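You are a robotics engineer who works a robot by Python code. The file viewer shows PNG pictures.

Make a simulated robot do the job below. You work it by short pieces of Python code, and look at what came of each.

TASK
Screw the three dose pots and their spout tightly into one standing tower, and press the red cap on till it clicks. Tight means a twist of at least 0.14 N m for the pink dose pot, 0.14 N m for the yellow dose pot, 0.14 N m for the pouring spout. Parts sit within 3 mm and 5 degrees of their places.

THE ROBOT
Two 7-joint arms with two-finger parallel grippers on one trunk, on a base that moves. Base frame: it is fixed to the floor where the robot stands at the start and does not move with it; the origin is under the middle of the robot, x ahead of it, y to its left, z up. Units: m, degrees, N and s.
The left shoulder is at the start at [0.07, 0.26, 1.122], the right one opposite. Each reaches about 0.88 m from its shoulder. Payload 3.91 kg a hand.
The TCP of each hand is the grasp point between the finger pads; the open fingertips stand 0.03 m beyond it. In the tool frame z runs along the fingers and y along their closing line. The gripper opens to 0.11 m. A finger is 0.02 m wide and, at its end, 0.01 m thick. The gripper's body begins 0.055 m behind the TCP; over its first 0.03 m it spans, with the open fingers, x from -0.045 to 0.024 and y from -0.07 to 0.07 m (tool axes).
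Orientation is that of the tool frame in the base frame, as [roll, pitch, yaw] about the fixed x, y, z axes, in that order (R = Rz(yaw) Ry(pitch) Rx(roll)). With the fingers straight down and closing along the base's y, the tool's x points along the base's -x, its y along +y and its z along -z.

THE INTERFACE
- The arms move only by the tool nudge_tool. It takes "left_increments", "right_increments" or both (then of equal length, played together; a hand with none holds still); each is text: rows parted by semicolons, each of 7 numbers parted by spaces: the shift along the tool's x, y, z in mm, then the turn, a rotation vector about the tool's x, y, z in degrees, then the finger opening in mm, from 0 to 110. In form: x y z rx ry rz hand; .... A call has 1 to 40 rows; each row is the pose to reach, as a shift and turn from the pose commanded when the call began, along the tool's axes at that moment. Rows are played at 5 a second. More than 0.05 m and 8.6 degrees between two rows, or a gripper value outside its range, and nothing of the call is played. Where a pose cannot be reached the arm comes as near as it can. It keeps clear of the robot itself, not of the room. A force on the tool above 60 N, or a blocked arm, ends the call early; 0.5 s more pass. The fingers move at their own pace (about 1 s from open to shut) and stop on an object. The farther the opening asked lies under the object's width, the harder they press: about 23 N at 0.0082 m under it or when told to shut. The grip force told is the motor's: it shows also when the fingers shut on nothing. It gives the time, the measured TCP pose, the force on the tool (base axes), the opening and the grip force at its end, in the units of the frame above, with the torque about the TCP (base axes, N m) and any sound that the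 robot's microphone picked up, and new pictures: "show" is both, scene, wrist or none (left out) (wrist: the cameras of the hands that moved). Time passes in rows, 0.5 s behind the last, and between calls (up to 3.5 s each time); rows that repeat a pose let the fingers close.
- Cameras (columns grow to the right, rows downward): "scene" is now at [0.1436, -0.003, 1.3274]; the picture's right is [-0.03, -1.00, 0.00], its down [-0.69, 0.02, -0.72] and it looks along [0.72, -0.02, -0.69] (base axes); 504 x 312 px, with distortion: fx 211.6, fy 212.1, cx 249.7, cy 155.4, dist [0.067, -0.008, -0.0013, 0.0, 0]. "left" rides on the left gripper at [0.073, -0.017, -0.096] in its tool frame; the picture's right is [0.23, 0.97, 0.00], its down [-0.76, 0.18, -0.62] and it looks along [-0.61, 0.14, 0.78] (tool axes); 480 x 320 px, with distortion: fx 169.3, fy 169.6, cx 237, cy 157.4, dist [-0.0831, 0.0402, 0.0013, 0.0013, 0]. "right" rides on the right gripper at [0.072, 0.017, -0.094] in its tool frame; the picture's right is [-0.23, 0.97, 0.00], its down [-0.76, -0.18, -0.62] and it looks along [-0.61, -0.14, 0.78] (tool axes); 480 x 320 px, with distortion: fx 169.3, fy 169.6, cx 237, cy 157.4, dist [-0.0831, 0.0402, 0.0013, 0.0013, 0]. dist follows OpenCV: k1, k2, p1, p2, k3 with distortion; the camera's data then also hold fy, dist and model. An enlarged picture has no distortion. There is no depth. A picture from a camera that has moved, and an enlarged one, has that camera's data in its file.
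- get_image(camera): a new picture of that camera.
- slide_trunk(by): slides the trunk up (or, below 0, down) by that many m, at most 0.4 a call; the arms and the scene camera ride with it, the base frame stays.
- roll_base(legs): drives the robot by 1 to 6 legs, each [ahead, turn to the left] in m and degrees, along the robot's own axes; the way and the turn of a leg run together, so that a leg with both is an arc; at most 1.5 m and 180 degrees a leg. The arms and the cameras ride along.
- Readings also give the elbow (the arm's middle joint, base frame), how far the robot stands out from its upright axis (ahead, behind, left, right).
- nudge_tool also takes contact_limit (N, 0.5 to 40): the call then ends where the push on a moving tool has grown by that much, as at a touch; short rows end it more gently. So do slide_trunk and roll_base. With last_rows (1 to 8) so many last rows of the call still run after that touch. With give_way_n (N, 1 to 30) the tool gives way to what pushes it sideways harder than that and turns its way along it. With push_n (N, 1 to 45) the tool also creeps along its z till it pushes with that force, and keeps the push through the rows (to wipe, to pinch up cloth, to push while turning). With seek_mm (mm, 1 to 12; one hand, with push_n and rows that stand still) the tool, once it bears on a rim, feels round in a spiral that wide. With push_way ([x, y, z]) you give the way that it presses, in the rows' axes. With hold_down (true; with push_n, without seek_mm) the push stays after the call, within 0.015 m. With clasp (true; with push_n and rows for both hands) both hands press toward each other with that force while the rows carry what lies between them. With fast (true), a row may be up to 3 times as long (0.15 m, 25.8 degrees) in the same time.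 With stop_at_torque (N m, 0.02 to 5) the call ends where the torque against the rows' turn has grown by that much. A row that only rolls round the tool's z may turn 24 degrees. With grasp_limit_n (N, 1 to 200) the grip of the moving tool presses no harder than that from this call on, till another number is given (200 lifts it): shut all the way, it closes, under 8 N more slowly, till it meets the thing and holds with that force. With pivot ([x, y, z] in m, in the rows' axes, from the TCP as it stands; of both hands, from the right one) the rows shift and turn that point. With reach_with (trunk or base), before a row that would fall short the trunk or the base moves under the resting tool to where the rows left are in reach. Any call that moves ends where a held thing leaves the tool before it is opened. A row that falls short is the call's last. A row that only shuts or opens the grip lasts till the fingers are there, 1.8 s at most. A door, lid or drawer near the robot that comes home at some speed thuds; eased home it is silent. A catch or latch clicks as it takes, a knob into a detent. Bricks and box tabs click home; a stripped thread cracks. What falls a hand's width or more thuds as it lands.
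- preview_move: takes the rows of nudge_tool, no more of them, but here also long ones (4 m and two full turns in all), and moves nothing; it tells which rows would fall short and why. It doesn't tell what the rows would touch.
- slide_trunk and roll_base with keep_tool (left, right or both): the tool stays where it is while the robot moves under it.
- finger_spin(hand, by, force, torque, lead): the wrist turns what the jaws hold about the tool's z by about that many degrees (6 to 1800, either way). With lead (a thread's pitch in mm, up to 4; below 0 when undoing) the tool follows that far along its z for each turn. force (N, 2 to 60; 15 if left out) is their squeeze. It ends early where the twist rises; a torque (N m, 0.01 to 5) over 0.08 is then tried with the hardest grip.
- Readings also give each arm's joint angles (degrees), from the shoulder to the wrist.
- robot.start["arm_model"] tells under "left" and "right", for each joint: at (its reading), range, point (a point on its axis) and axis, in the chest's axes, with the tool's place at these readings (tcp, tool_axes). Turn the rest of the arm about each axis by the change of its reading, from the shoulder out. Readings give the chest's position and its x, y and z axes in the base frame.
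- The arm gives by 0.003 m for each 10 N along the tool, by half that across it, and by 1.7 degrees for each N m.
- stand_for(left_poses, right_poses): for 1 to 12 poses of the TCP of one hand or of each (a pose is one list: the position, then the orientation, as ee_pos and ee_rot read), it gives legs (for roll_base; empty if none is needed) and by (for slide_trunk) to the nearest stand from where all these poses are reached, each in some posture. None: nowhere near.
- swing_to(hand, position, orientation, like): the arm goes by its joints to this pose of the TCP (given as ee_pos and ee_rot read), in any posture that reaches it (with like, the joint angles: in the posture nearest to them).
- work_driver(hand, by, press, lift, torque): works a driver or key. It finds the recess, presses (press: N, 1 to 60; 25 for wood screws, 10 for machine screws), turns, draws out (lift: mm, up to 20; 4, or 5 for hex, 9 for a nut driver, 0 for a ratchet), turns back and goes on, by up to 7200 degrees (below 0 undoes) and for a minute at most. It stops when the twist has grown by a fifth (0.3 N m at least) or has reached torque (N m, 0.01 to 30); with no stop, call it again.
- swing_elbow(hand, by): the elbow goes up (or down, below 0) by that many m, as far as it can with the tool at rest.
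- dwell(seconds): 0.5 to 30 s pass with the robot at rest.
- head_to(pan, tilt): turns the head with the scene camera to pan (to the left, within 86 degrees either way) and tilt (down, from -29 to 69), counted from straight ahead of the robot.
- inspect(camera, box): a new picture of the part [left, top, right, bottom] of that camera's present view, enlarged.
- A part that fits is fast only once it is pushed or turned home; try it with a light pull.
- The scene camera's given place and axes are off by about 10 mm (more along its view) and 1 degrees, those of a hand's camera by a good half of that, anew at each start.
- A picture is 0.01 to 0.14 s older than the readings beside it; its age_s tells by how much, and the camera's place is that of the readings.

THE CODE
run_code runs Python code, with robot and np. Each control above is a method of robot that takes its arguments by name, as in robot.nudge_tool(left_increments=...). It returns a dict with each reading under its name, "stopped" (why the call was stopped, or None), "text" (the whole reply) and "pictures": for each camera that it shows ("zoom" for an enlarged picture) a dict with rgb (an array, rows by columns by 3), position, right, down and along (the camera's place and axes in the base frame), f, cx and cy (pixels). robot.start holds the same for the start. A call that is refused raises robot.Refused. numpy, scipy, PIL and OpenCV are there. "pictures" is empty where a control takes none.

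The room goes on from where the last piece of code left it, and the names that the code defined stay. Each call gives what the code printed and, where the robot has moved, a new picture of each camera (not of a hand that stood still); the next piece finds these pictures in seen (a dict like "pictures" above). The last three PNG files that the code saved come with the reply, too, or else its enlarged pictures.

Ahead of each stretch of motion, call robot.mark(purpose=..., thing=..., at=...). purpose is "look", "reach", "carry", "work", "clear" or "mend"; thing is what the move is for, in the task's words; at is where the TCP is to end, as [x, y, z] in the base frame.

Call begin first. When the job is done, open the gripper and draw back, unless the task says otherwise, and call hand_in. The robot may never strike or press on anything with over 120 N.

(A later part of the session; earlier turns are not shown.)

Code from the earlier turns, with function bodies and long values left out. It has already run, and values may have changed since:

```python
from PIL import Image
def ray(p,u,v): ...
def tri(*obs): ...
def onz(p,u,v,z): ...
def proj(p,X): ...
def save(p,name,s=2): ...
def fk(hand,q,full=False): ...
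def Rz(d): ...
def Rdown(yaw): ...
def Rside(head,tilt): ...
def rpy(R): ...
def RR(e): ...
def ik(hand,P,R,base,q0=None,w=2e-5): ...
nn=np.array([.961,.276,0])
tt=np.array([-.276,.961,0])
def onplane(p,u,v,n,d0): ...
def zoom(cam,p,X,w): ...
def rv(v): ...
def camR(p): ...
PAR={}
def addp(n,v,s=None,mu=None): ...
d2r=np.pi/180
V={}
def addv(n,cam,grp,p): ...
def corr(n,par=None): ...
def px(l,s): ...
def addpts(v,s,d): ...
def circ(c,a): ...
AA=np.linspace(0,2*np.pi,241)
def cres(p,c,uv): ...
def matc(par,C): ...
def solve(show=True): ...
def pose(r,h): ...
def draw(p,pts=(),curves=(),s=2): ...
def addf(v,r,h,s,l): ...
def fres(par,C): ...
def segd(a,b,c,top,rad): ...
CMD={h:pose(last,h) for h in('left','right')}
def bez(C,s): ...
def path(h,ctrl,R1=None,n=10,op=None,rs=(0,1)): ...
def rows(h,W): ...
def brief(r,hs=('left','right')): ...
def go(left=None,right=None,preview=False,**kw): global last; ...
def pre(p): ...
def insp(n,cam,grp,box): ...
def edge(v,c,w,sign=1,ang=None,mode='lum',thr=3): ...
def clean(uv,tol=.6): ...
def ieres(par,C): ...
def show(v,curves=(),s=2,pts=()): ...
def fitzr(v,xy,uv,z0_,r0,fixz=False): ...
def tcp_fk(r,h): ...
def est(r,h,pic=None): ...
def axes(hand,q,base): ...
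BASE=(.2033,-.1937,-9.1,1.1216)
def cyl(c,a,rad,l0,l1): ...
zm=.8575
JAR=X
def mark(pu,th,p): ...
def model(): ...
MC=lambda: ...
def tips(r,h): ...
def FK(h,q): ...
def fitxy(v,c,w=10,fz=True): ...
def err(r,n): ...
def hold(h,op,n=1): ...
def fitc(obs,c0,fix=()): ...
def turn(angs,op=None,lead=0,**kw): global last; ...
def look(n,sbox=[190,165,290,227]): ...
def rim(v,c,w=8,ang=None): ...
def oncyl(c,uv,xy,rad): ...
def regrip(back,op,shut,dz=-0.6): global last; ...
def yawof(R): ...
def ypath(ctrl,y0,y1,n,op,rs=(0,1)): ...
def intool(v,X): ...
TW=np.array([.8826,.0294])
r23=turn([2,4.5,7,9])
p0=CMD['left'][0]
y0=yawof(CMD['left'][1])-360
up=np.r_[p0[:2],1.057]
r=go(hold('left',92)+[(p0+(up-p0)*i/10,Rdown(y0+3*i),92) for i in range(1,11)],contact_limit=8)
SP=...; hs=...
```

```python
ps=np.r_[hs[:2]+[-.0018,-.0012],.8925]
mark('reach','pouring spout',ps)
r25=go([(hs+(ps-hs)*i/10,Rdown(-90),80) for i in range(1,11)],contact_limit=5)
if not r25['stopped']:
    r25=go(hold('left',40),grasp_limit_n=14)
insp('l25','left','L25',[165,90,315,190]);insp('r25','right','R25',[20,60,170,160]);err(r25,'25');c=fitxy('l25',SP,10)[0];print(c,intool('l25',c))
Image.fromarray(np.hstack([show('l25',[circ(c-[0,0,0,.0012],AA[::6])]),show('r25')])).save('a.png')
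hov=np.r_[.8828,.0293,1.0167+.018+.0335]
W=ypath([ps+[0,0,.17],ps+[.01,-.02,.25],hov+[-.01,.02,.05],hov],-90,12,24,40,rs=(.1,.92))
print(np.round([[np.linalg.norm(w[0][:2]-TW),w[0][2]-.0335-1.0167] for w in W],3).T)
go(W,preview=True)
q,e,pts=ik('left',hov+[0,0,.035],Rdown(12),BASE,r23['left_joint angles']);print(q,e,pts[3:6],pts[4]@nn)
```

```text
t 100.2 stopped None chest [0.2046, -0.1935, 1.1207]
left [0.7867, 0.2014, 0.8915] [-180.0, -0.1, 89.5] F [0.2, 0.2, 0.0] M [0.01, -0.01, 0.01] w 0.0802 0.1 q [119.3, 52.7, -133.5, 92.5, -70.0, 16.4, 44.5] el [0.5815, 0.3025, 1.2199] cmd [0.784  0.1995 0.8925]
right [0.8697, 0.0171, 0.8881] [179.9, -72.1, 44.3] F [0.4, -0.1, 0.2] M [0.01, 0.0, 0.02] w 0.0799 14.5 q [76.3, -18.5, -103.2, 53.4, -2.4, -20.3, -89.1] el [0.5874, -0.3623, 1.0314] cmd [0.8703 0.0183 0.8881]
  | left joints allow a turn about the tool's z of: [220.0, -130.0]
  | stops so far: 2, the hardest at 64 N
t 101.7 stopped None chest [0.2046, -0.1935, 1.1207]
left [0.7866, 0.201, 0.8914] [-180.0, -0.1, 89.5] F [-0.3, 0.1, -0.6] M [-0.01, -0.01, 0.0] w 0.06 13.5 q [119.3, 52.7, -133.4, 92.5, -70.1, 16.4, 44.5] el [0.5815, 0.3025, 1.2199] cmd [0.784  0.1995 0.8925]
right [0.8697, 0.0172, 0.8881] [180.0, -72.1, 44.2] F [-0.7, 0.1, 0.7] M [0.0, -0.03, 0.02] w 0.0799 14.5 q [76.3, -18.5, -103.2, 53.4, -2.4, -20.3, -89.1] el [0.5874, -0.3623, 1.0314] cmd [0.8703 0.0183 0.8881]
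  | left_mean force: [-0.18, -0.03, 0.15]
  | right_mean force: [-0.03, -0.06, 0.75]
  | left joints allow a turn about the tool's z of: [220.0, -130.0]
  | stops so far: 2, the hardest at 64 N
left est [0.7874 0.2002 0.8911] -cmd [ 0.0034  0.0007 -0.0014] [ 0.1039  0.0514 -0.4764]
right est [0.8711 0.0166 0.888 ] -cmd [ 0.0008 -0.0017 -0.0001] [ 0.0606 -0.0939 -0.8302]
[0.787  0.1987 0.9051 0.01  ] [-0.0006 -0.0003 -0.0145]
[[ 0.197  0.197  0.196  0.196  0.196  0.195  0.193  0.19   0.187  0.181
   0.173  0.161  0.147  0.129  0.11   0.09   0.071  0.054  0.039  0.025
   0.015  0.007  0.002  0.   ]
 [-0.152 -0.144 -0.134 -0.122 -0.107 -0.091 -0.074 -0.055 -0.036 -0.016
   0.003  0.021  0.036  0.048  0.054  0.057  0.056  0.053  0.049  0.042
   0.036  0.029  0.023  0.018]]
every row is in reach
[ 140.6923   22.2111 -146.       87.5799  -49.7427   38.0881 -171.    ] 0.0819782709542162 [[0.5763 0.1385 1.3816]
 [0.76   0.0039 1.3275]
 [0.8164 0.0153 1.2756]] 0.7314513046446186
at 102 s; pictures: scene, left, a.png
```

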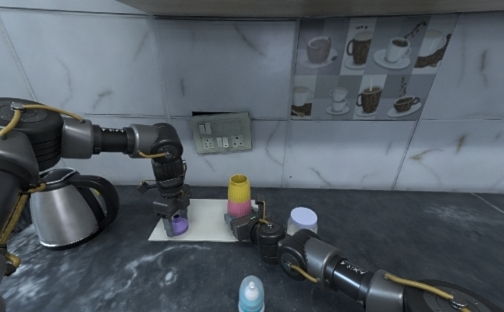

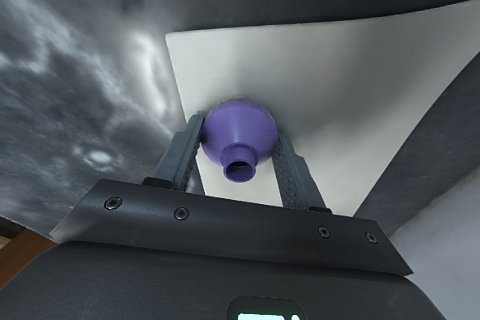

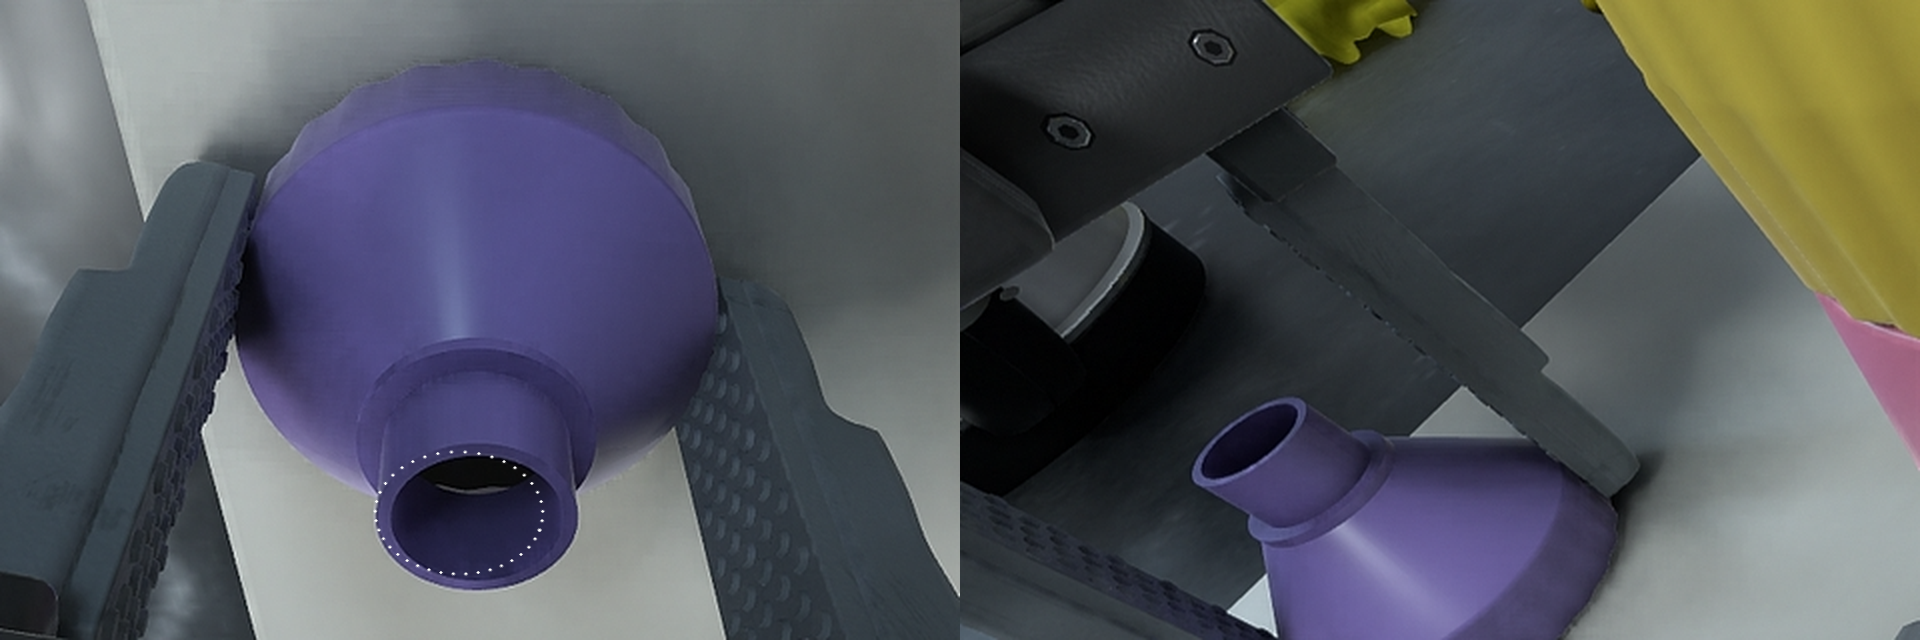

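```python
e=est(r25,'left',V['l25'][2]);CMD['left']=(e[0]+[-.0005,0,.0008],e[1]);ps=CMD['left'][0]
W=ypath([ps+[0,0,.16],ps+[.01,-.02,.235],hov+[-.01,.02,.04],hov],-90.4,12,24,40,rs=(.1,.92))
print(np.round([[np.linalg.norm(w[0][:2]-TW),w[0][2]-.0335-1.0167] for w in W[9:]],3).T)
mark('carry','pouring spout',hov)
r26=go(W)
insp('l26','left','L26',[150,70,330,190]);insp('r26','right','R26',[40,0,340,200]);insp('s26','scene','S26',[197,145,281,197]);err(r26,'26')
save(V['l26'][2],'a.png',3);save(V['s26'][2],'c.png',3)
```

```text
[[ 0.179  0.171  0.159  0.145  0.128  0.109  0.09   0.072  0.056  0.04
   0.027  0.016  0.008  0.003  0.   ]
 [-0.022 -0.004  0.013  0.027  0.037  0.044  0.047  0.047  0.046  0.043
   0.038  0.033  0.027  0.022  0.018]]
t 106.9 stopped None chest [0.2036, -0.1935, 1.1222]
left [0.8822, 0.0286, 1.0689] [180.0, -0.1, -168.0] F [0.5, 0.4, -0.1] M [0.01, 0.03, 0.02] w 0.06 13.6 q [126.4, 16.2, -140.7, 59.1, -76.5, 49.0, 143.7] el [0.6329, 0.0905, 1.3224] cmd [0.8828 0.0293 1.0682]
right [0.8697, 0.0171, 0.8881] [179.9, -72.1, 44.3] F [-0.1, 0.0, 1.3] M [0.05, -0.02, -0.01] w 0.0799 13.7 q [76.2, -18.6, -103.3, 53.3, -2.3, -20.2, -89.1] el [0.5874, -0.3623, 1.0314] cmd [0.8703 0.0183 0.8881]
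  | left joints allow a turn about the tool's z of: [320.0, -30.0]
  | stops so far: 2, the hardest at 64 N
left est [0.8823 0.0288 1.0689] -cmd [-0.0005 -0.0005  0.0007] [-0.0271  0.0136 -0.0177]
right est [0.8703 0.017  0.8883] -cmd [-0.     -0.0013  0.0002] [ 0.0666 -0.0872 -0.7731]
at 107 s; pictures: scene, left, a.png, c.png
```

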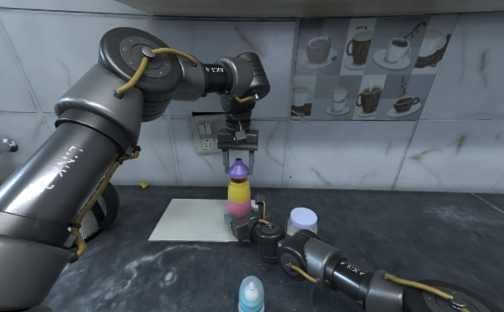

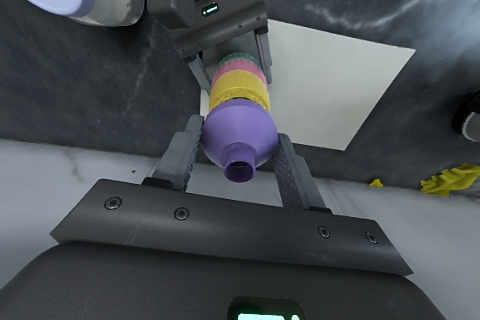

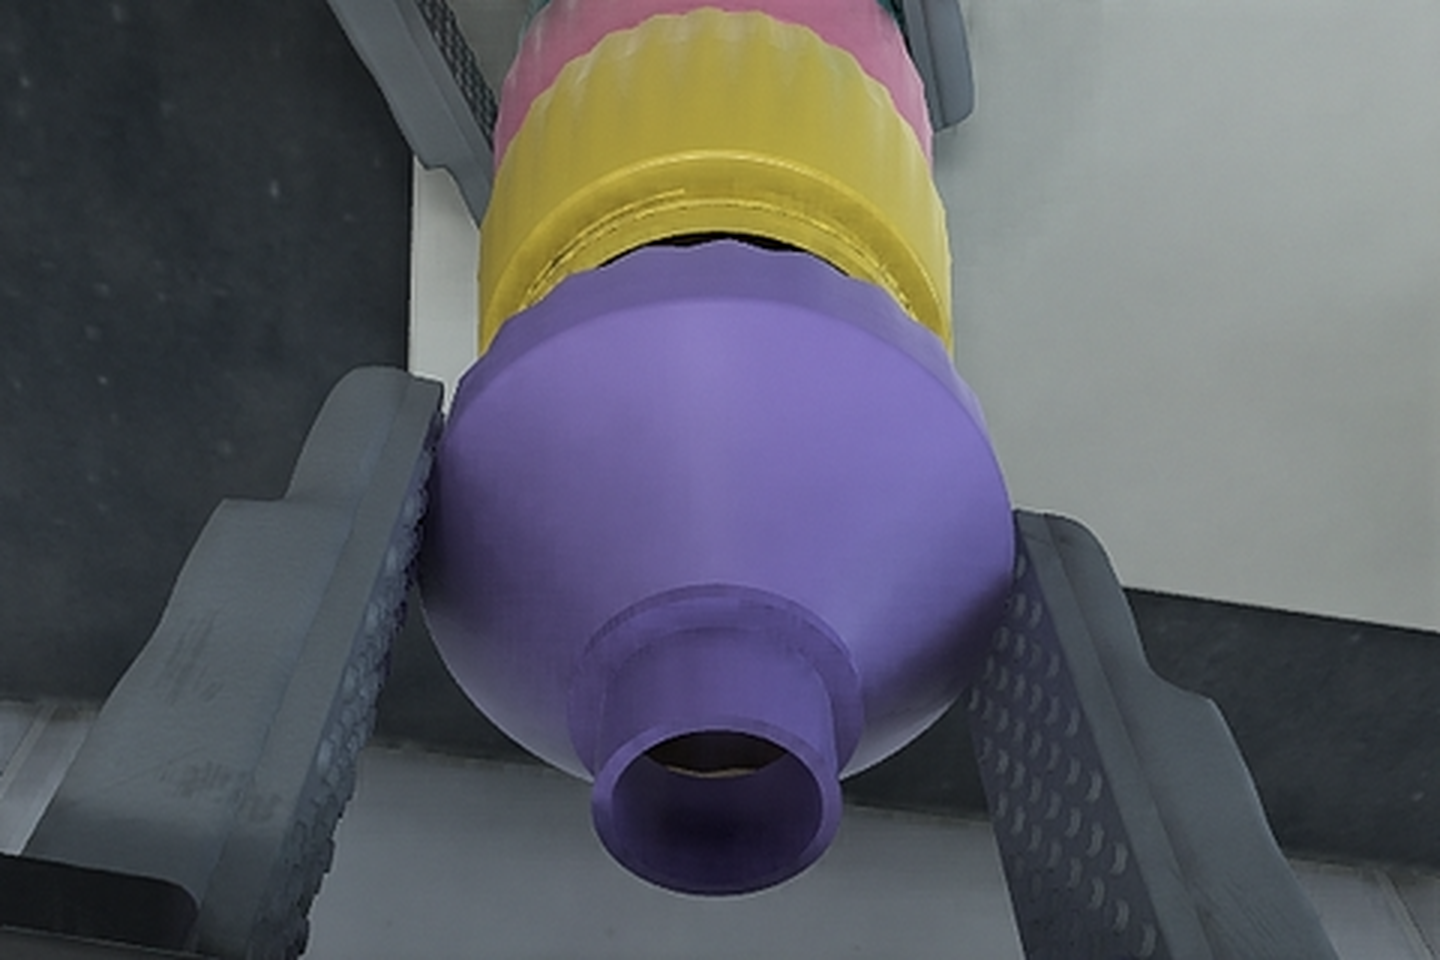

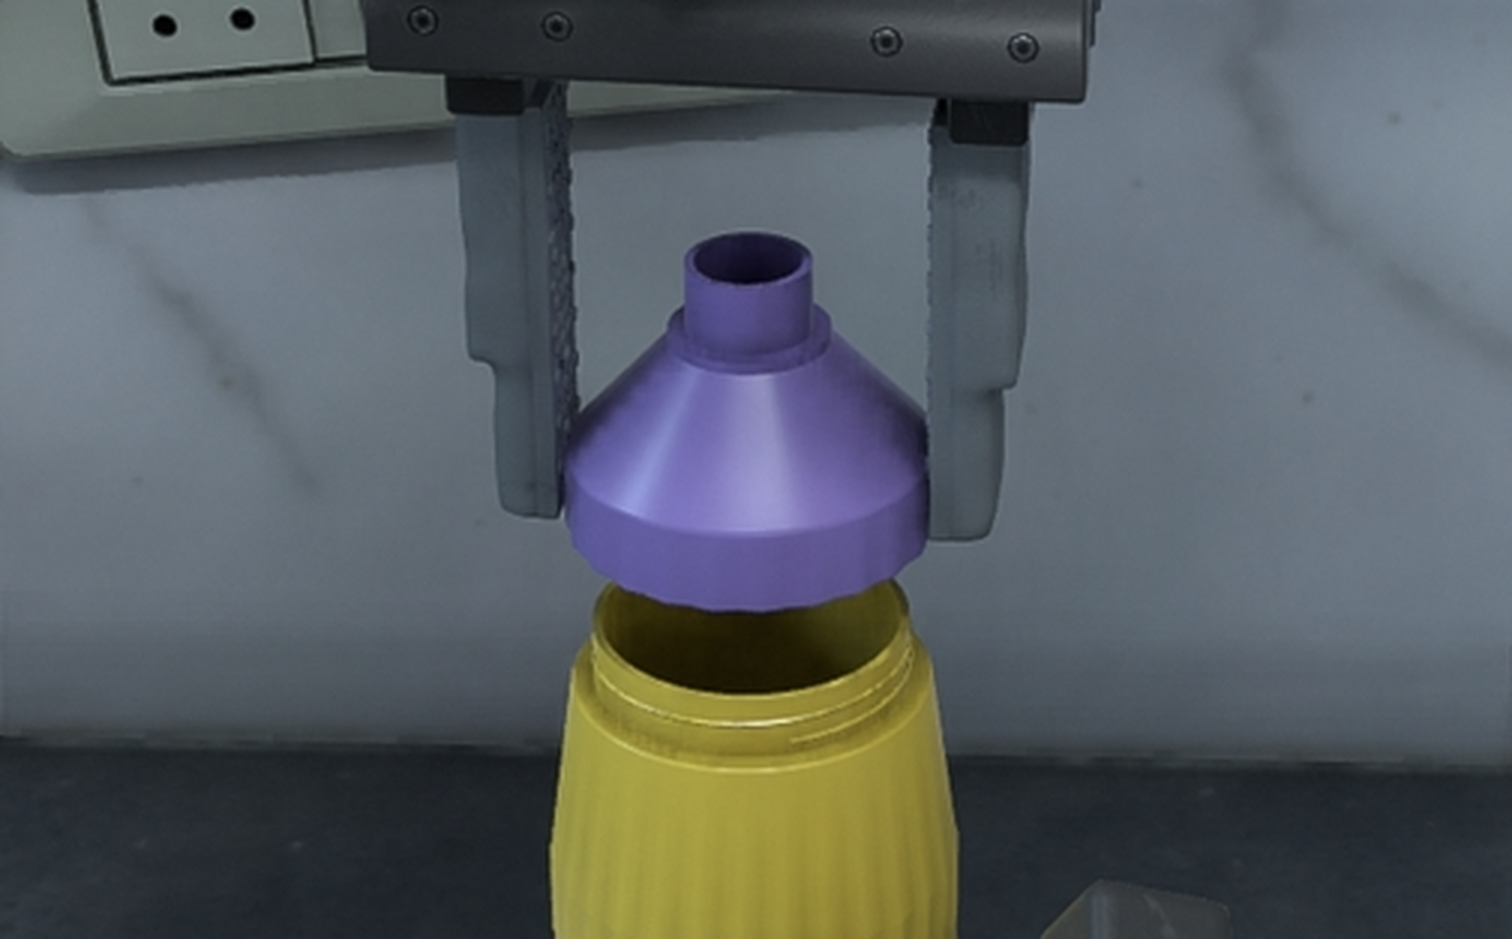

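```python
sb=dict(l26=px([(462,378),(508,320),(570,277),(645,247),(728,239),(808,252),(880,287),(938,337),(975,395)],3),s26=px([(568,530),(600,573),(660,600),(745,612),(830,601),(895,573),(924,545)],3))
c,e=fitc(sb,[.882,.03,1.035,.031]);print('spout bottom',c,e)
for v in sb: print(v,fitc({v:sb[v]},c,(2,3)))
ts=dict(l26=px([(492,320),(530,243),(610,177),(715,152),(820,177),(895,237),(937,305)],3),s26=px([(575,690),(610,737),(680,763),(760,769),(840,757),(905,720)],3))
c2,e=fitc(ts,[.882,.03,1.005,.03]);print('yellow shoulder',c2,e)
for v in ts: print(v,fitc({v:ts[v]},c2,(2,3)))
nz=dict(l26=px([(612,805),(640,752),(715,730),(795,753),(824,808),(795,863),(715,887),(640,860)],3),s26=px([(692,260),(715,241),(750,235),(785,242),(806,260),(785,278),(750,283),(712,277)],3))
c3,e=fitc(nz,[.882,.03,1.083,.0088]);print('nozzle',c3,e,intool('l26',c3))
```

```text
spout bottom [0.882  0.0302 1.0358 0.0308] 0.56
l26 (array([0.8819, 0.0304, 1.0358, 0.0308]), np.float64(0.34))
s26 (array([0.8821, 0.0297, 1.0358, 0.0308]), np.float64(0.19))
yellow shoulder [0.882  0.0306 1.0044 0.0299] 0.53
l26 (array([0.882 , 0.0307, 1.0044, 0.0299]), np.float64(0.38))
s26 (array([0.8821, 0.0303, 1.0044, 0.0299]), np.float64(0.38))
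nozzle [0.8825 0.0306 1.0836 0.0091] 0.91 [-0.0002  0.0015 -0.0154]
at 107 s; pictures: none, as the robot has not moved
```

```python
seat=np.r_[hov[:2]+[.0001,.0004],1.038]
zs=[1.064,1.059,1.054,1.0505,1.048,1.046,1.0445,1.043,1.0415,1.040,1.039,1.038]
mark('carry','pouring spout',seat)
r27=go([(np.r_[seat[:2],z],Rdown(12),40) for z in zs],contact_limit=4)
z=est(r27,'left')[0][2];print('seated TCP z',z,'bottom',z-1.0689+1.0358)
if z<1.047:
    mark('work','pouring spout',seat)
    r28=turn([5,15]+list(range(30,301,15))+[310],push_n=4,stop_at_torque=0.12)
look('28',[197,145,281,197])
```

```text
t 109.5 stopped stopped in row 10 (left hand): the force on the tool changed by as much as was asked; the commanded pose now lies on the row's line, as far along as the tool got chest [0.2035, -0.1936, 1.1221]
left [0.8831, 0.0305, 1.0456] [180.0, -0.1, -168.0] F [0.3, 0.3, 0.6] M [-0.01, -0.04, 0.0] w 0.0601 13.4 q [124.3, 18.4, -137.7, 61.9, -75.3, 44.6, 146.3] el [0.6406, 0.1058, 1.3104] cmd [0.8831 0.0305 1.0456]
right [0.8697, 0.0172, 0.8882] [179.9, -72.1, 44.3] F [0.3, -0.3, 0.0] M [-0.04, -0.02, 0.01] w 0.0799 13.3 q [76.2, -18.6, -103.3, 53.3, -2.4, -20.2, -89.1] el [0.5874, -0.3623, 1.0314] cmd [0.8703 0.0183 0.8881]
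  | left joints allow a turn about the tool's z of: [320.0, -30.0]
  | stops so far: 2, the hardest at 64 N
  | stopped in row 10 (left hand): the force on the tool changed by as much as was asked; the commanded pose now lies on the row's line, as far along as the tool got
seated TCP z 1.0445669449162247 bottom 1.0114669449162248
t 114.4 stopped None chest [0.2033, -0.1937, 1.1222]
left [0.8812, 0.0297, 1.0413] [-179.9, -0.2, -118.1] F [1.7, -1.6, 3.1] M [0.06, -0.01, 0.02] w 0.0601 14.1 q [128.0, 16.8, -147.9, 67.4, -61.6, 49.9, -154.6] el [0.6278, 0.0968, 1.3278] cmd [0.8821 0.0296 1.0412]
right [0.8701, 0.0177, 0.8887] [179.4, -72.1, 44.8] F [-0.5, 1.6, 0.0] M [-0.06, -0.1, 0.02] w 0.0799 13.5 q [76.2, -18.6, -103.4, 53.3, -2.3, -20.3, -89.2] el [0.5874, -0.3623, 1.0314] cmd [0.8703 0.0183 0.8881]
  | left joints allow a turn about the tool's z of: [10.0, -340.0]
  | stops so far: 2, the hardest at 64 N
at 114 s; pictures: scene, left, a.png, c.png
```

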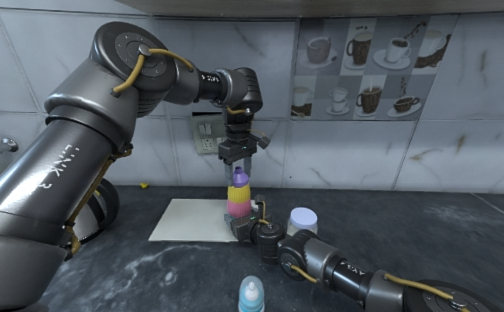

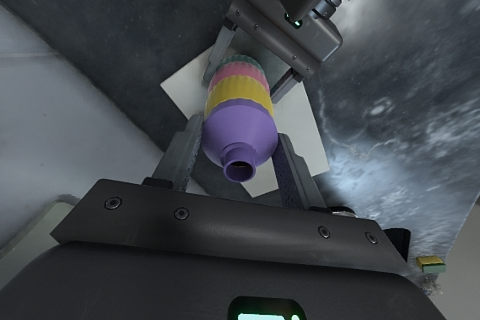

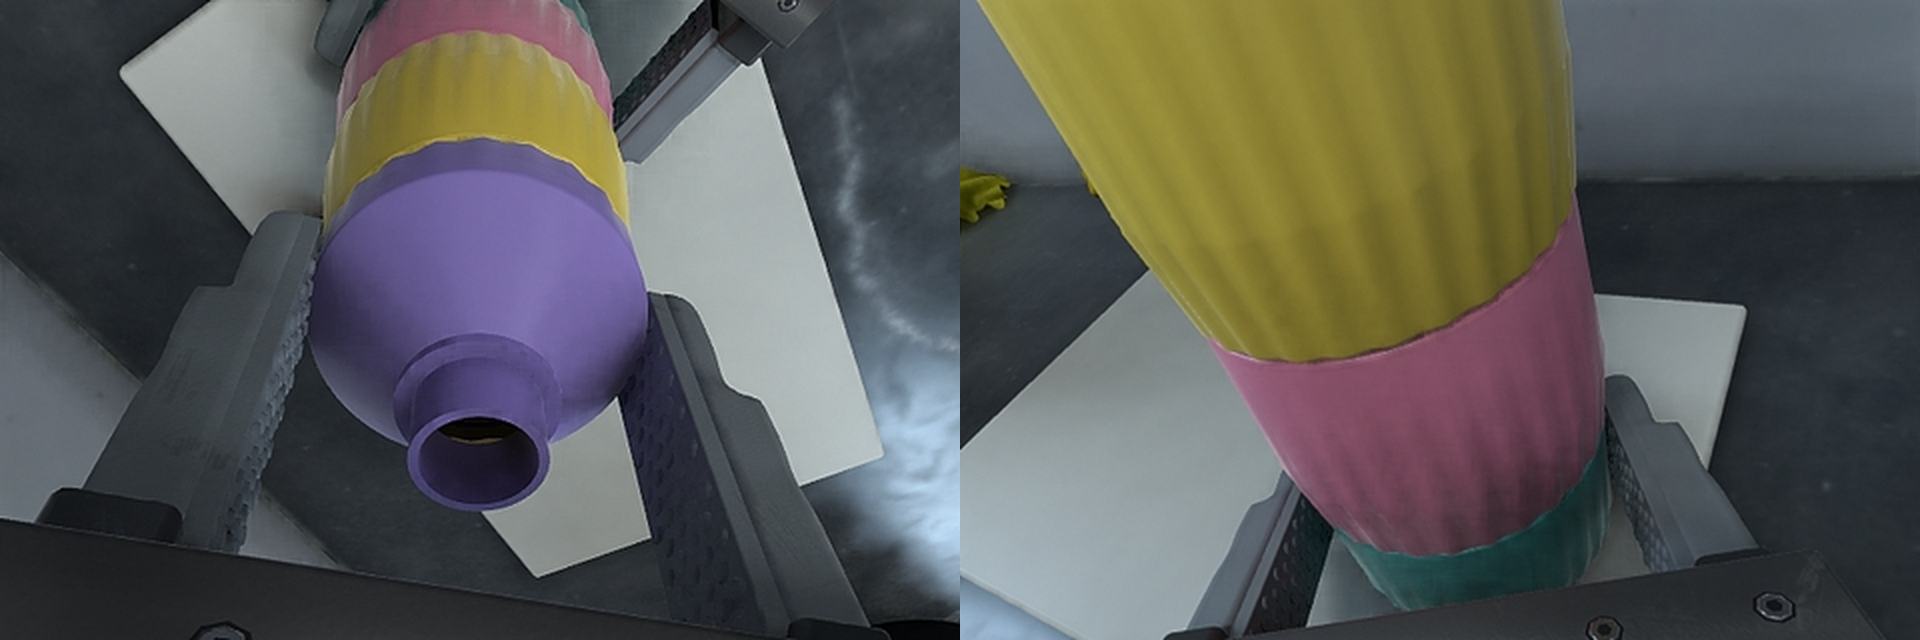

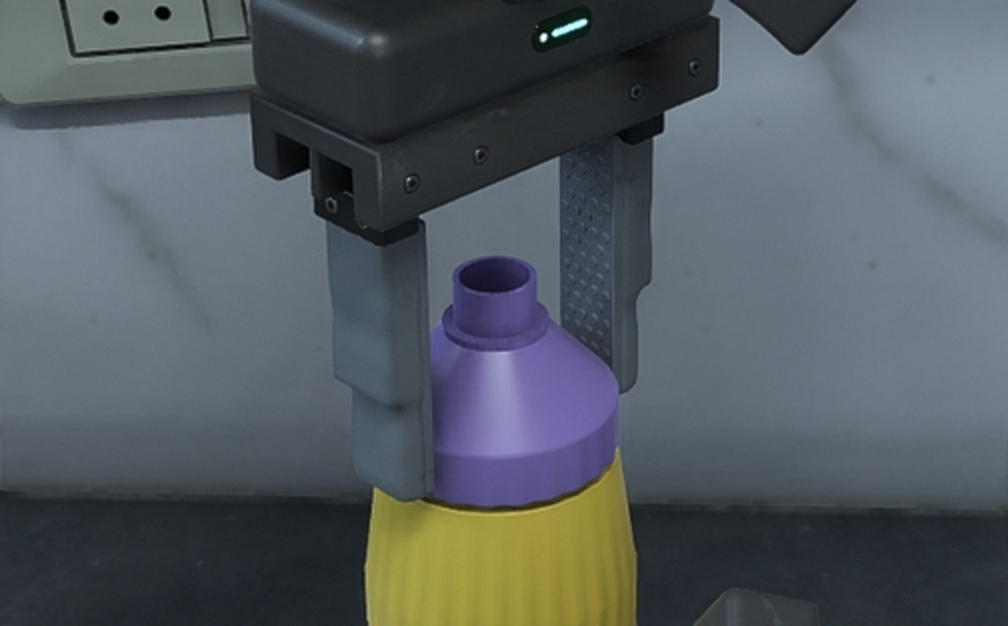

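```python
r=regrip(198,78,40,-1.5)
if not r['stopped']:
    r29=turn([4]+list(range(12,101,8))+list(range(103,180,3)),push_n=3,stop_at_torque=0.19)
look('29',[197,145,281,197])
```

```text
t 118.3 stopped None chest [0.2036, -0.1936, 1.1224]
left [0.8823, 0.0302, 1.0418] [180.0, -0.1, 80.2] F [-0.2, 0.3, -0.3] M [-0.01, 0.02, 0.02] w 0.0611 13.0 q [123.3, 19.0, -135.5, 61.3, -77.1, 42.9, 33.6] el [0.6439, 0.1054, 1.3048] cmd [0.8826 0.0302 1.0411]
right [0.8703, 0.0176, 0.8886] [179.8, -72.2, 44.3] F [-0.3, -0.3, 0.1] M [0.01, -0.01, 0.03] w 0.0801 14.1 q [76.2, -18.6, -103.3, 53.3, -2.3, -20.2, -89.1] el [0.5874, -0.3623, 1.0314] cmd [0.8703 0.0183 0.8881]
  | left joints allow a turn about the tool's z of: [210.0, -140.0]
  | stops so far: 2, the hardest at 64 N
t 124.3 stopped stopped in row 24 (left hand): the torque grew by the amount asked; the commanded pose is now the measured one chest [0.2036, -0.1936, 1.1223]
left [0.8828, 0.0305, 1.0392] [-180.0, -0.3, -48.7] F [0.5, -0.6, 1.2] M [0.03, -0.04, -0.05] w 0.0611 13.3 q [127.8, 17.0, -147.7, 67.6, -61.6, 49.4, -85.1] el [0.6255, 0.0983, 1.329] cmd [0.883  0.0304 1.0389]
right [0.8701, 0.0177, 0.8887] [179.6, -72.0, 44.6] F [-0.1, 1.3, -0.3] M [-0.01, -0.02, 0.08] w 0.0801 14.2 q [76.2, -18.6, -103.3, 53.4, -2.3, -20.5, -89.2] el [0.5874, -0.3623, 1.0314] cmd [0.8703 0.0183 0.8881]
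  | left joints allow a turn about the tool's z of: [80.0, -270.0]
  | stops so far: 2, the hardest at 64 N
  | stopped in row 24 (left hand): the torque grew by the amount asked; the commanded pose is now the measured one
at 124 s; pictures: scene, left, a.png, c.png
```

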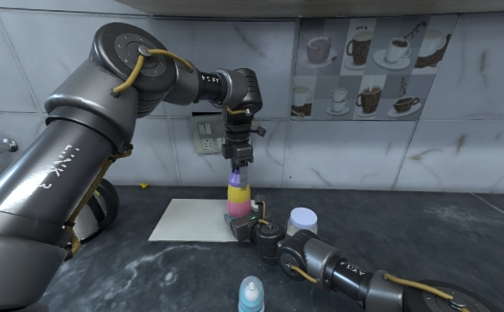

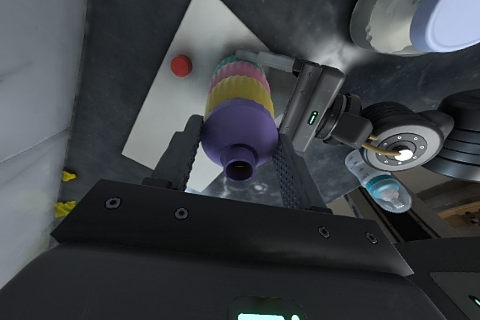

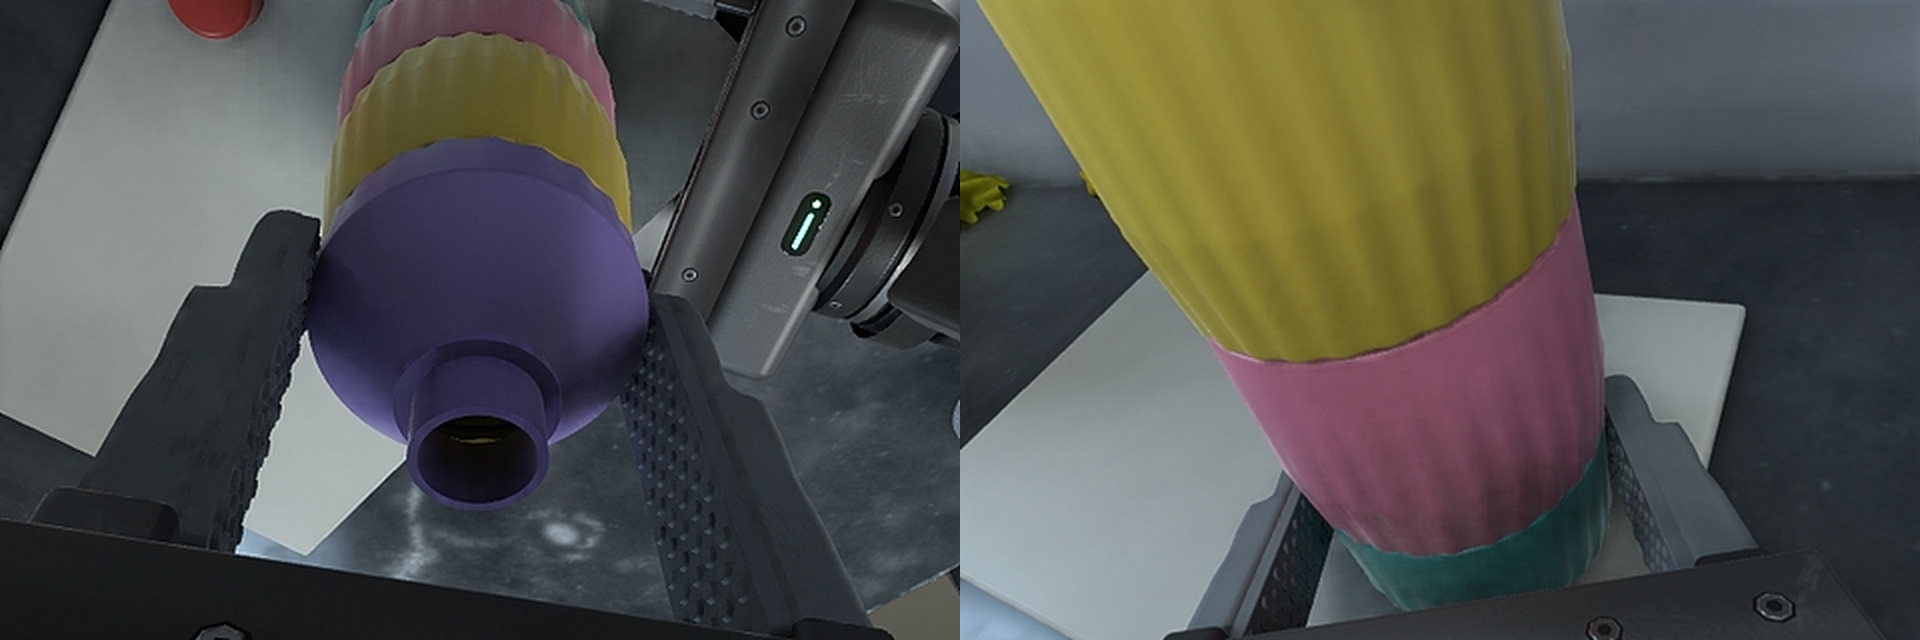

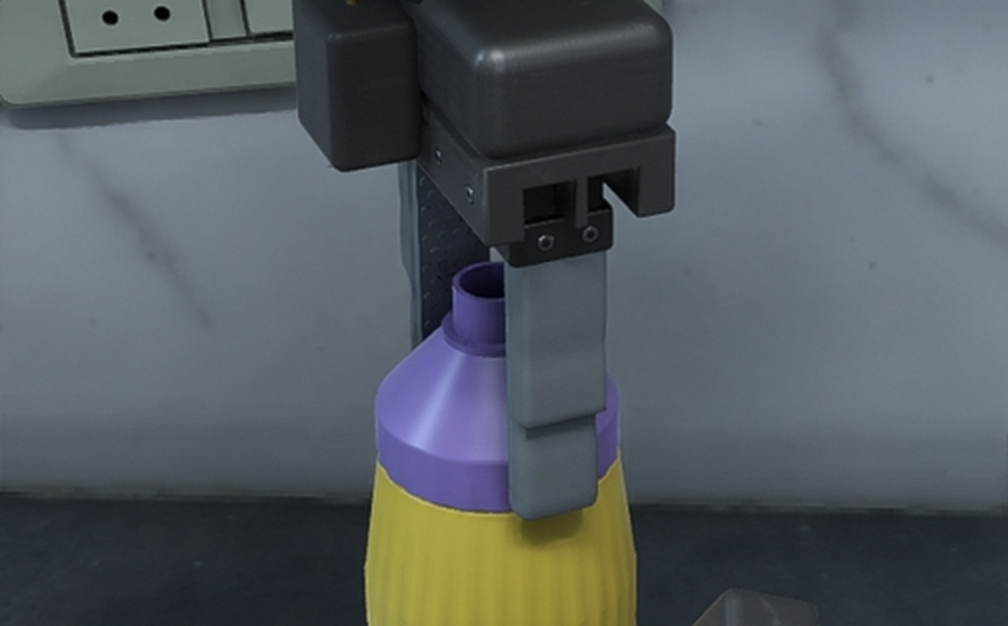

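```python
r30=turn([2,4.5,7,9])
look('30',[197,145,281,197])
# cap measurement from stored pictures
capo=dict(l3a=px([(680,755),(695,720),(740,704),(785,722),(800,765),(783,805),(740,820),(697,802)],3),r3a=px([(936,255),(950,222),(990,206),(1018,222),(1015,255),(985,277),(950,279)],3),r4a=px([(618,183),(630,163),(655,157),(678,168),(681,188),(665,203),(635,203)],2))
cc,e=fitc(capo,[.953,.082,.874,.012]);print('cap top',cc,e)
capb=dict(r3a=px([(1050,268),(1040,295),(1012,313)],3),r4a=px([(626,218),(650,232),(675,225),(686,205)],2),l3a=px([(684,710),(705,684),(740,674),(778,686),(801,720)],3))
print(fitc(capb,[*cc[:2],.858,.0125],(0,1)))
```

```text
t 125.4 stopped None chest [0.2036, -0.1937, 1.1224]
left [0.8829, 0.03, 1.0399] [-180.0, -0.4, -57.1] F [0.5, -0.3, -0.1] M [-0.05, -0.02, 0.26] w 0.0611 13.2 q [126.7, 17.4, -145.0, 66.0, -65.3, 48.4, -95.9] el [0.6324, 0.1006, 1.3215] cmd [0.8832 0.0295 1.0393]
right [0.8703, 0.0175, 0.8887] [179.9, -72.1, 43.7] F [0.2, 0.2, 1.0] M [0.02, 0.04, -0.21] w 0.0801 13.4 q [76.1, -18.7, -103.2, 53.5, -2.4, -21.2, -89.0] el [0.5862, -0.3661, 1.0323] cmd [0.8703 0.0183 0.8881]
  | left joints allow a turn about the tool's z of: [70.0, -280.0]
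  | stops so far: 2, the hardest at 64 N
cap top [0.9547 0.0819 0.8731 0.0132] 0.6
(array([0.9547, 0.0819, 0.8577, 0.0143]), np.float64(0.61))
at 125 s; pictures: scene, left, a.png, c.png
```

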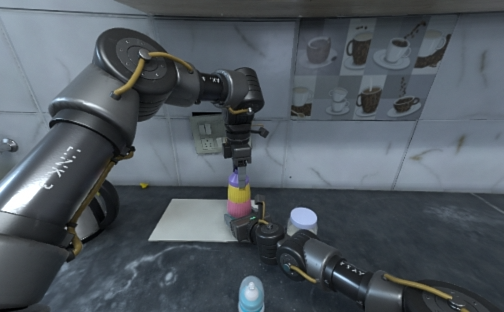

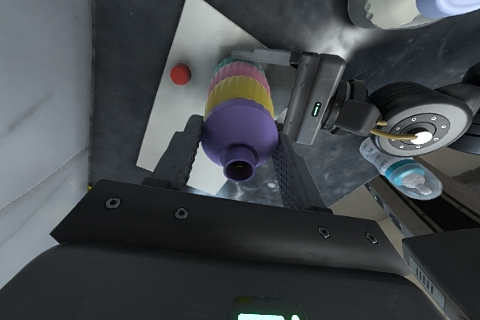

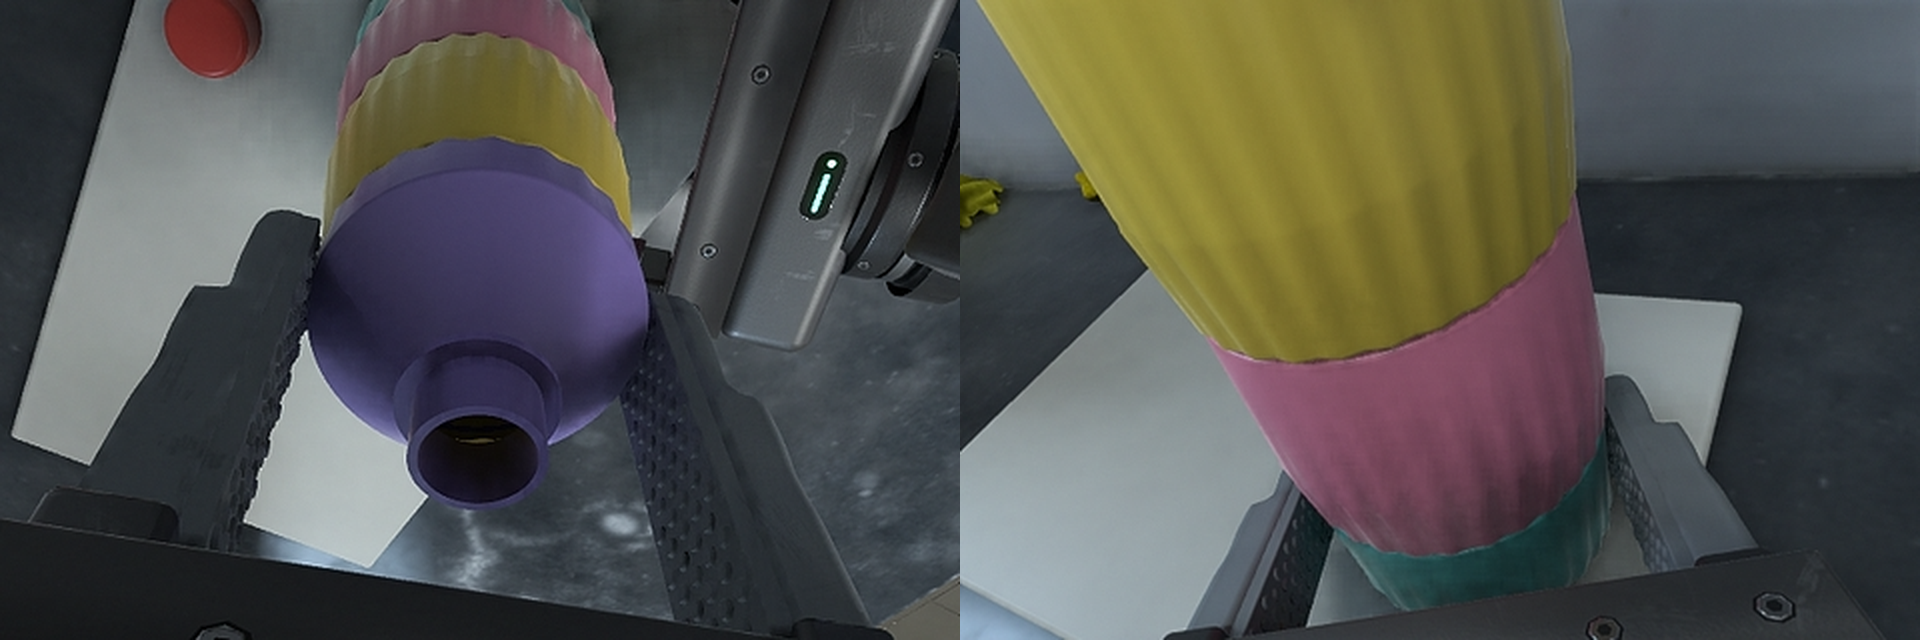

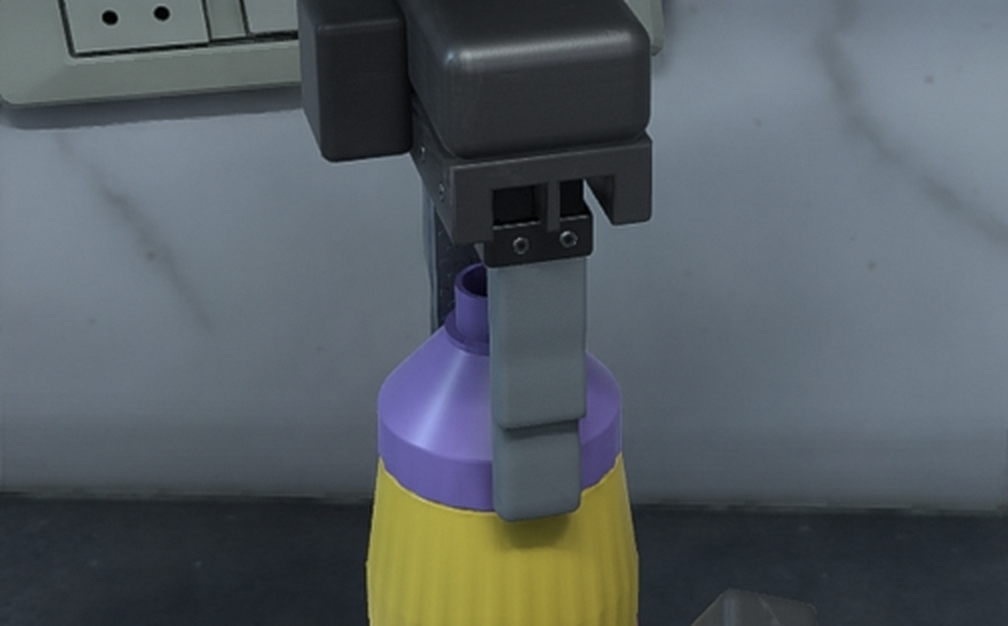

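```python
CAPC=np.array([.9547,.0819])
def box(x0,x1,y0,y1,z0,z1,n=7): return np.array(np.meshgrid(np.linspace(x0,x1,n),np.linspace(y0,y1,2*n),np.linspace(z0,z1,n))).reshape(3,-1).T
def handpts(w): return np.concatenate([box(-.023,.024,-.065,.065,-.105,-.055),box(-.045,-.02,-.02,.02,-.11,-.06),box(.06,.108,-.04,0,-.135,-.085),box(-.01,.01,-w/2-.015,w/2+.015,-.055,.03),cyl(np.zeros(3),np.array([0,0,1.]),.038,-.16,-.1)])
def towd(X,xy):
    zz=np.linspace(.8575,1.054,60);rr=np.interp(zz,[.8575,.9,.93,.953,.98,1.005,1.02,1.04,1.054],[.042,.0405,.039,.036,.034,.031,.031,.013,.011])
    d=np.linalg.norm(X[:,:2]-xy,axis=1);return np.hypot(np.maximum(d[:,None]-rr,0),X[:,2:3]-zz).min()
def cappose(yaw,lean,h=0):
    R=Rdown(yaw)@rv([0,-lean*d2r,0]);return np.r_[CAPC,zm+.004+.01*np.sin(abs(lean)*d2r)+h]-.03*R[:,2],R
for yaw,lean in[(-54,0),(-75,0),(-75,8),(-75,15),(-85,15),(-85,25),(-80,30),(-60,10)]:
    p,R=cappose(yaw,lean);q,e,pts=ik('left',p,R,BASE,[105,20,-140,45,-70,40,40]);ax=axes('left',q,BASE)
    fa=pts[4]-pts[3];L=np.linalg.norm(fa)
    parts=[handpts(.05)@R.T+p,cyl(pts[5],ax[5],.038,-.042,.042),cyl(pts[4],ax[4],.04,-.045,.045),np.concatenate([cyl(pts[3],fa/L,.042,a,a+.02) for a in np.arange(0,L-.02,.03)])]
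    print(yaw,lean,np.round(q),round(e,4),'now',np.round([towd(X,TW) for X in parts],3),'moved',np.round([towd(X,TW-[.028,.028]) for X in parts],3),'nmax',round((parts[0]@nn).max(),3))
    p0,R0_=CMD['left']
    go([(p0+[0,0,.06],Rdown(-200),60),(np.r_[.92,.14,1.06],Rdown(-130),60),(p+[0,.02,.05],R,60),(p,R,60)],preview=True)
```

```text
-54 0 [  99.   13. -146.   27.  -69.   51.   65.] 0.0021 now [0.001 0.036 0.022 0.037] moved [0.026 0.068 0.043 0.044] nmax 1.009
left hand would fall short: row 2, 3, 4 (row 2: joint 3, 5 at its end (1 is at the shoulder); short by 0.062 m and 35.0 degrees; another posture of the arm reaches the last pose; with reach_with the robot looks for a place from which the rows are in reach)
-75 0 [  99.   13. -146.   27.  -68.   51.   44.] 0.0021 now [0.001 0.036 0.022 0.037] moved [0.023 0.068 0.043 0.044] nmax 1.005
left hand would fall short: row 2, 3, 4 (row 2: joint 3, 5 at its end (1 is at the shoulder); short by 0.062 m and 35.0 degrees; another posture of the arm reaches the last pose; with reach_with the robot looks for a place from which the rows are in reach)
-75 8 [ 101.   20. -137.   35.  -65.   47.   46.] 0.0 now [0.    0.058 0.041 0.052] moved [0.03  0.088 0.07  0.07 ] nmax 1.006
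left hand would fall short: row 2, 3 (row 2: joint 3, 5 at its end (1 is at the shoulder); short by 0.062 m and 35.0 degrees; another posture of the arm reaches the last pose; with reach_with the robot looks for a place from which the rows are in reach)
-75 15 [ 101.   26. -129.   39.  -63.   44.   46.] 0.0 now [0.001 0.069 0.06  0.069] moved [0.037 0.104 0.094 0.093] nmax 1.006
left hand would fall short: row 2, 3 (row 2: joint 3, 5 at its end (1 is at the shoulder); short by 0.062 m and 35.0 degrees; another posture of the arm reaches the last pose; with reach_with the robot looks for a place from which the rows are in reach)
-85 15 [ 101.   23. -139.   35.  -58.   54.   38.] 0.0 now [0.01  0.075 0.062 0.061] moved [0.046 0.11  0.087 0.084] nmax 1.015
left hand would fall short: row 2, 3 (row 2: joint 3, 5 at its end (1 is at the shoulder); short by 0.062 m and 35.0 degrees; another posture of the arm reaches the last pose; with reach_with the robot looks for a place from which the rows are in reach)
-85 25 [ 100.   28. -133.   35.  -55.   58.   37.] 0.0 now [0.01  0.098 0.084 0.083] moved [0.05  0.134 0.109 0.11 ] nmax 1.019
left hand would fall short: row 2, 3 (row 2: joint 3, 5 at its end (1 is at the shoulder); short by 0.062 m and 35.0 degrees; another posture of the arm reaches the last pose; with reach_with the robot looks for a place from which the rows are in reach)
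-80 30 [  98.   33. -123.   39.  -57.   52.   39.] 0.0 now [0.009 0.106 0.096 0.103] moved [0.048 0.141 0.127 0.131] nmax 1.014
left hand would fall short: row 2, 3 (row 2: joint 3, 5 at its end (1 is at the shoulder); short by 0.062 m and 35.0 degrees; another posture of the arm reaches the last pose; with reach_with the robot looks for a place from which the rows are in reach)
-60 10 [ 102.   25. -125.   41.  -67.   35.   60.] 0.0 now [0.    0.054 0.048 0.064] moved [0.027 0.085 0.077 0.085] nmax 1.005
left hand would fall short: row 2, 3 (row 2: joint 3, 5 at its end (1 is at the shoulder); short by 0.062 m and 35.0 degrees; another posture of the arm reaches the last pose; with reach_with the robot looks for a place from which the rows are in reach)
at 125 s; pictures: scene
```

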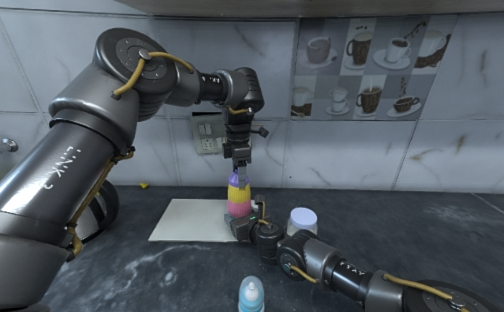

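```python
def Rlean(yaw,lean): return Rdown(yaw)@rv([0,-lean*d2r,0])
e=est(r30,'left',V['l30'][2]);CMD['left']=(e[0],Rz(-.4)@e[1]);p0=CMD['left'][0];y0=yawof(CMD['left'][1])-360;print(p0,y0)
up=p0+[-.004,.004,.054]
W1=hold('left',82)+[(p0+(up-p0)*i/10,Rdown(y0+3*i),82) for i in range(1,11)]
pc,Rcap=cappose(-80,10);hc=pc+[-.004,.006,.03]
keep=CMD['left'];CMD['left']=(up,Rdown(y0+30))
N=24
W2=ypath([[.835,.12,1.13],[.84,.21,1.02],[.92,.17,.935],hc],y0+30,-80,N,82,rs=(0,.85))
W2=[(w[0],w[1]@rv([0,-10*d2r*np.clip((i-11)/10,0,1),0]),82 if i<8 else 48) for i,w in enumerate(W2)]
CMD['left']=keep
back=np.array([-.0283,-.0283,0]);pr0=CMD['right'][0]
def rr(i):
    u=np.clip((i-5)/14,0,1);s=np.clip((u-.1)/.8,0,1);s=3*s*s-2*s**3
    return pr0+back*s+[0,0,.005*min(1,1.6*np.sin(np.pi*u))]
WR=[(rr(i),CMD['right'][1],60) for i in range(N)]
q=r30['left_joint angles']
for i,(p,R,o) in enumerate(W2):
    q,e,pts=ik('left',p,R,BASE,q);ax=axes('left',q,BASE);xy=TW+(WR[i][0]-pr0)[:2]
    if i%2==1: print(i,np.round(p,3),np.round(q),round(e,4),np.round([towd(X,xy) for X in(handpts(o/1000)@R.T+p,cyl(pts[4],ax[4],.04,-.045,.045))],3))
q,e,pts=ik('right',WR[-1][0],WR[-1][1],BASE,r30['right_joint angles']);ax=axes('right',q,BASE)
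X=np.concatenate([cyl(pts[4],ax[4],.046,-.05,.05),cyl(pts[4],ax[4],.01,-.07,.07),cyl(pts[5],ax[5],.04,-.05,.05),handpts(.11)@WR[-1][1].T+WR[-1][0]])
print(np.round(q),e,[np.hypot(np.maximum(np.linalg.norm(X[:,:2]-cc[:2],axis=1)-ra,0),np.maximum(X[:,2]-t,0)).min() for cc,t,ra in((JAR,.96,.04),(PAR['nip'],.985,.028))])
n2=np.r_[TW,0]+back;print('tower to mat edges',(n2-PAR['FR'])@nn,(n2-PAR['FR'])@tt)
go(W1+W2+[(pc,Rcap,48)],hold('right',60,11)+WR+WR[-1:],preview=True)
```

```text
[0.8836 0.0294 1.0389] -237.4191717828552
1 [0.875 0.043 1.096] [ 129.   16. -143.   58.  -80.   52.  -71.] 0.0 [0.012 0.224]
3 [0.867 0.062 1.099] [ 130.   19. -140.   59.  -83.   49.  -61.] 0.0 [0.015 0.23 ]
5 [0.859 0.087 1.097] [ 131.   23. -140.   63.  -83.   46.  -49.] 0.0 [0.013 0.23 ]
7 [0.854 0.116 1.083] [ 131.   28. -139.   65.  -83.   43.  -36.] 0.0 [0.024 0.223]
9 [0.857 0.142 1.059] [ 129.   31. -137.   66.  -83.   39.  -23.] 0.0 [0.049 0.207]
11 [0.867 0.158 1.027] [ 124.   33. -135.   63.  -82.   36.  -11.] 0.0 [0.075 0.184]
13 [0.884 0.163 0.994] [ 118.   32. -134.   56.  -81.   37.   -1.] 0.0 [0.083 0.162]
15 [0.903 0.155 0.966] [ 112.   30. -133.   46.  -80.   39.    8.] 0.0 [0.085 0.146]
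17 [0.921 0.139 0.944] [ 107.   26. -132.   37.  -79.   42.   17.] 0.0 [0.079 0.131]
19 [0.936 0.12  0.931] [ 104.   23. -131.   31.  -78.   44.   26.] 0.0 [0.064 0.114]
21 [0.945 0.104 0.925] [ 102.   21. -133.   28.  -75.   49.   29.] 0.0 [0.05  0.101]
23 [0.95  0.093 0.923] [ 102.   19. -136.   27.  -73.   51.   31.] 0.0 [0.042 0.092]
[  77.  -12. -104.   68.   -1.  -27.  -89.] 3.0657184488320114e-06 [np.float64(0.01378588712241309), np.float64(0.04133417841393146)]
tower to mat edges 0.05303728406645862 0.044461197704487095
every row is in reach
at 125 s; pictures: scene
```

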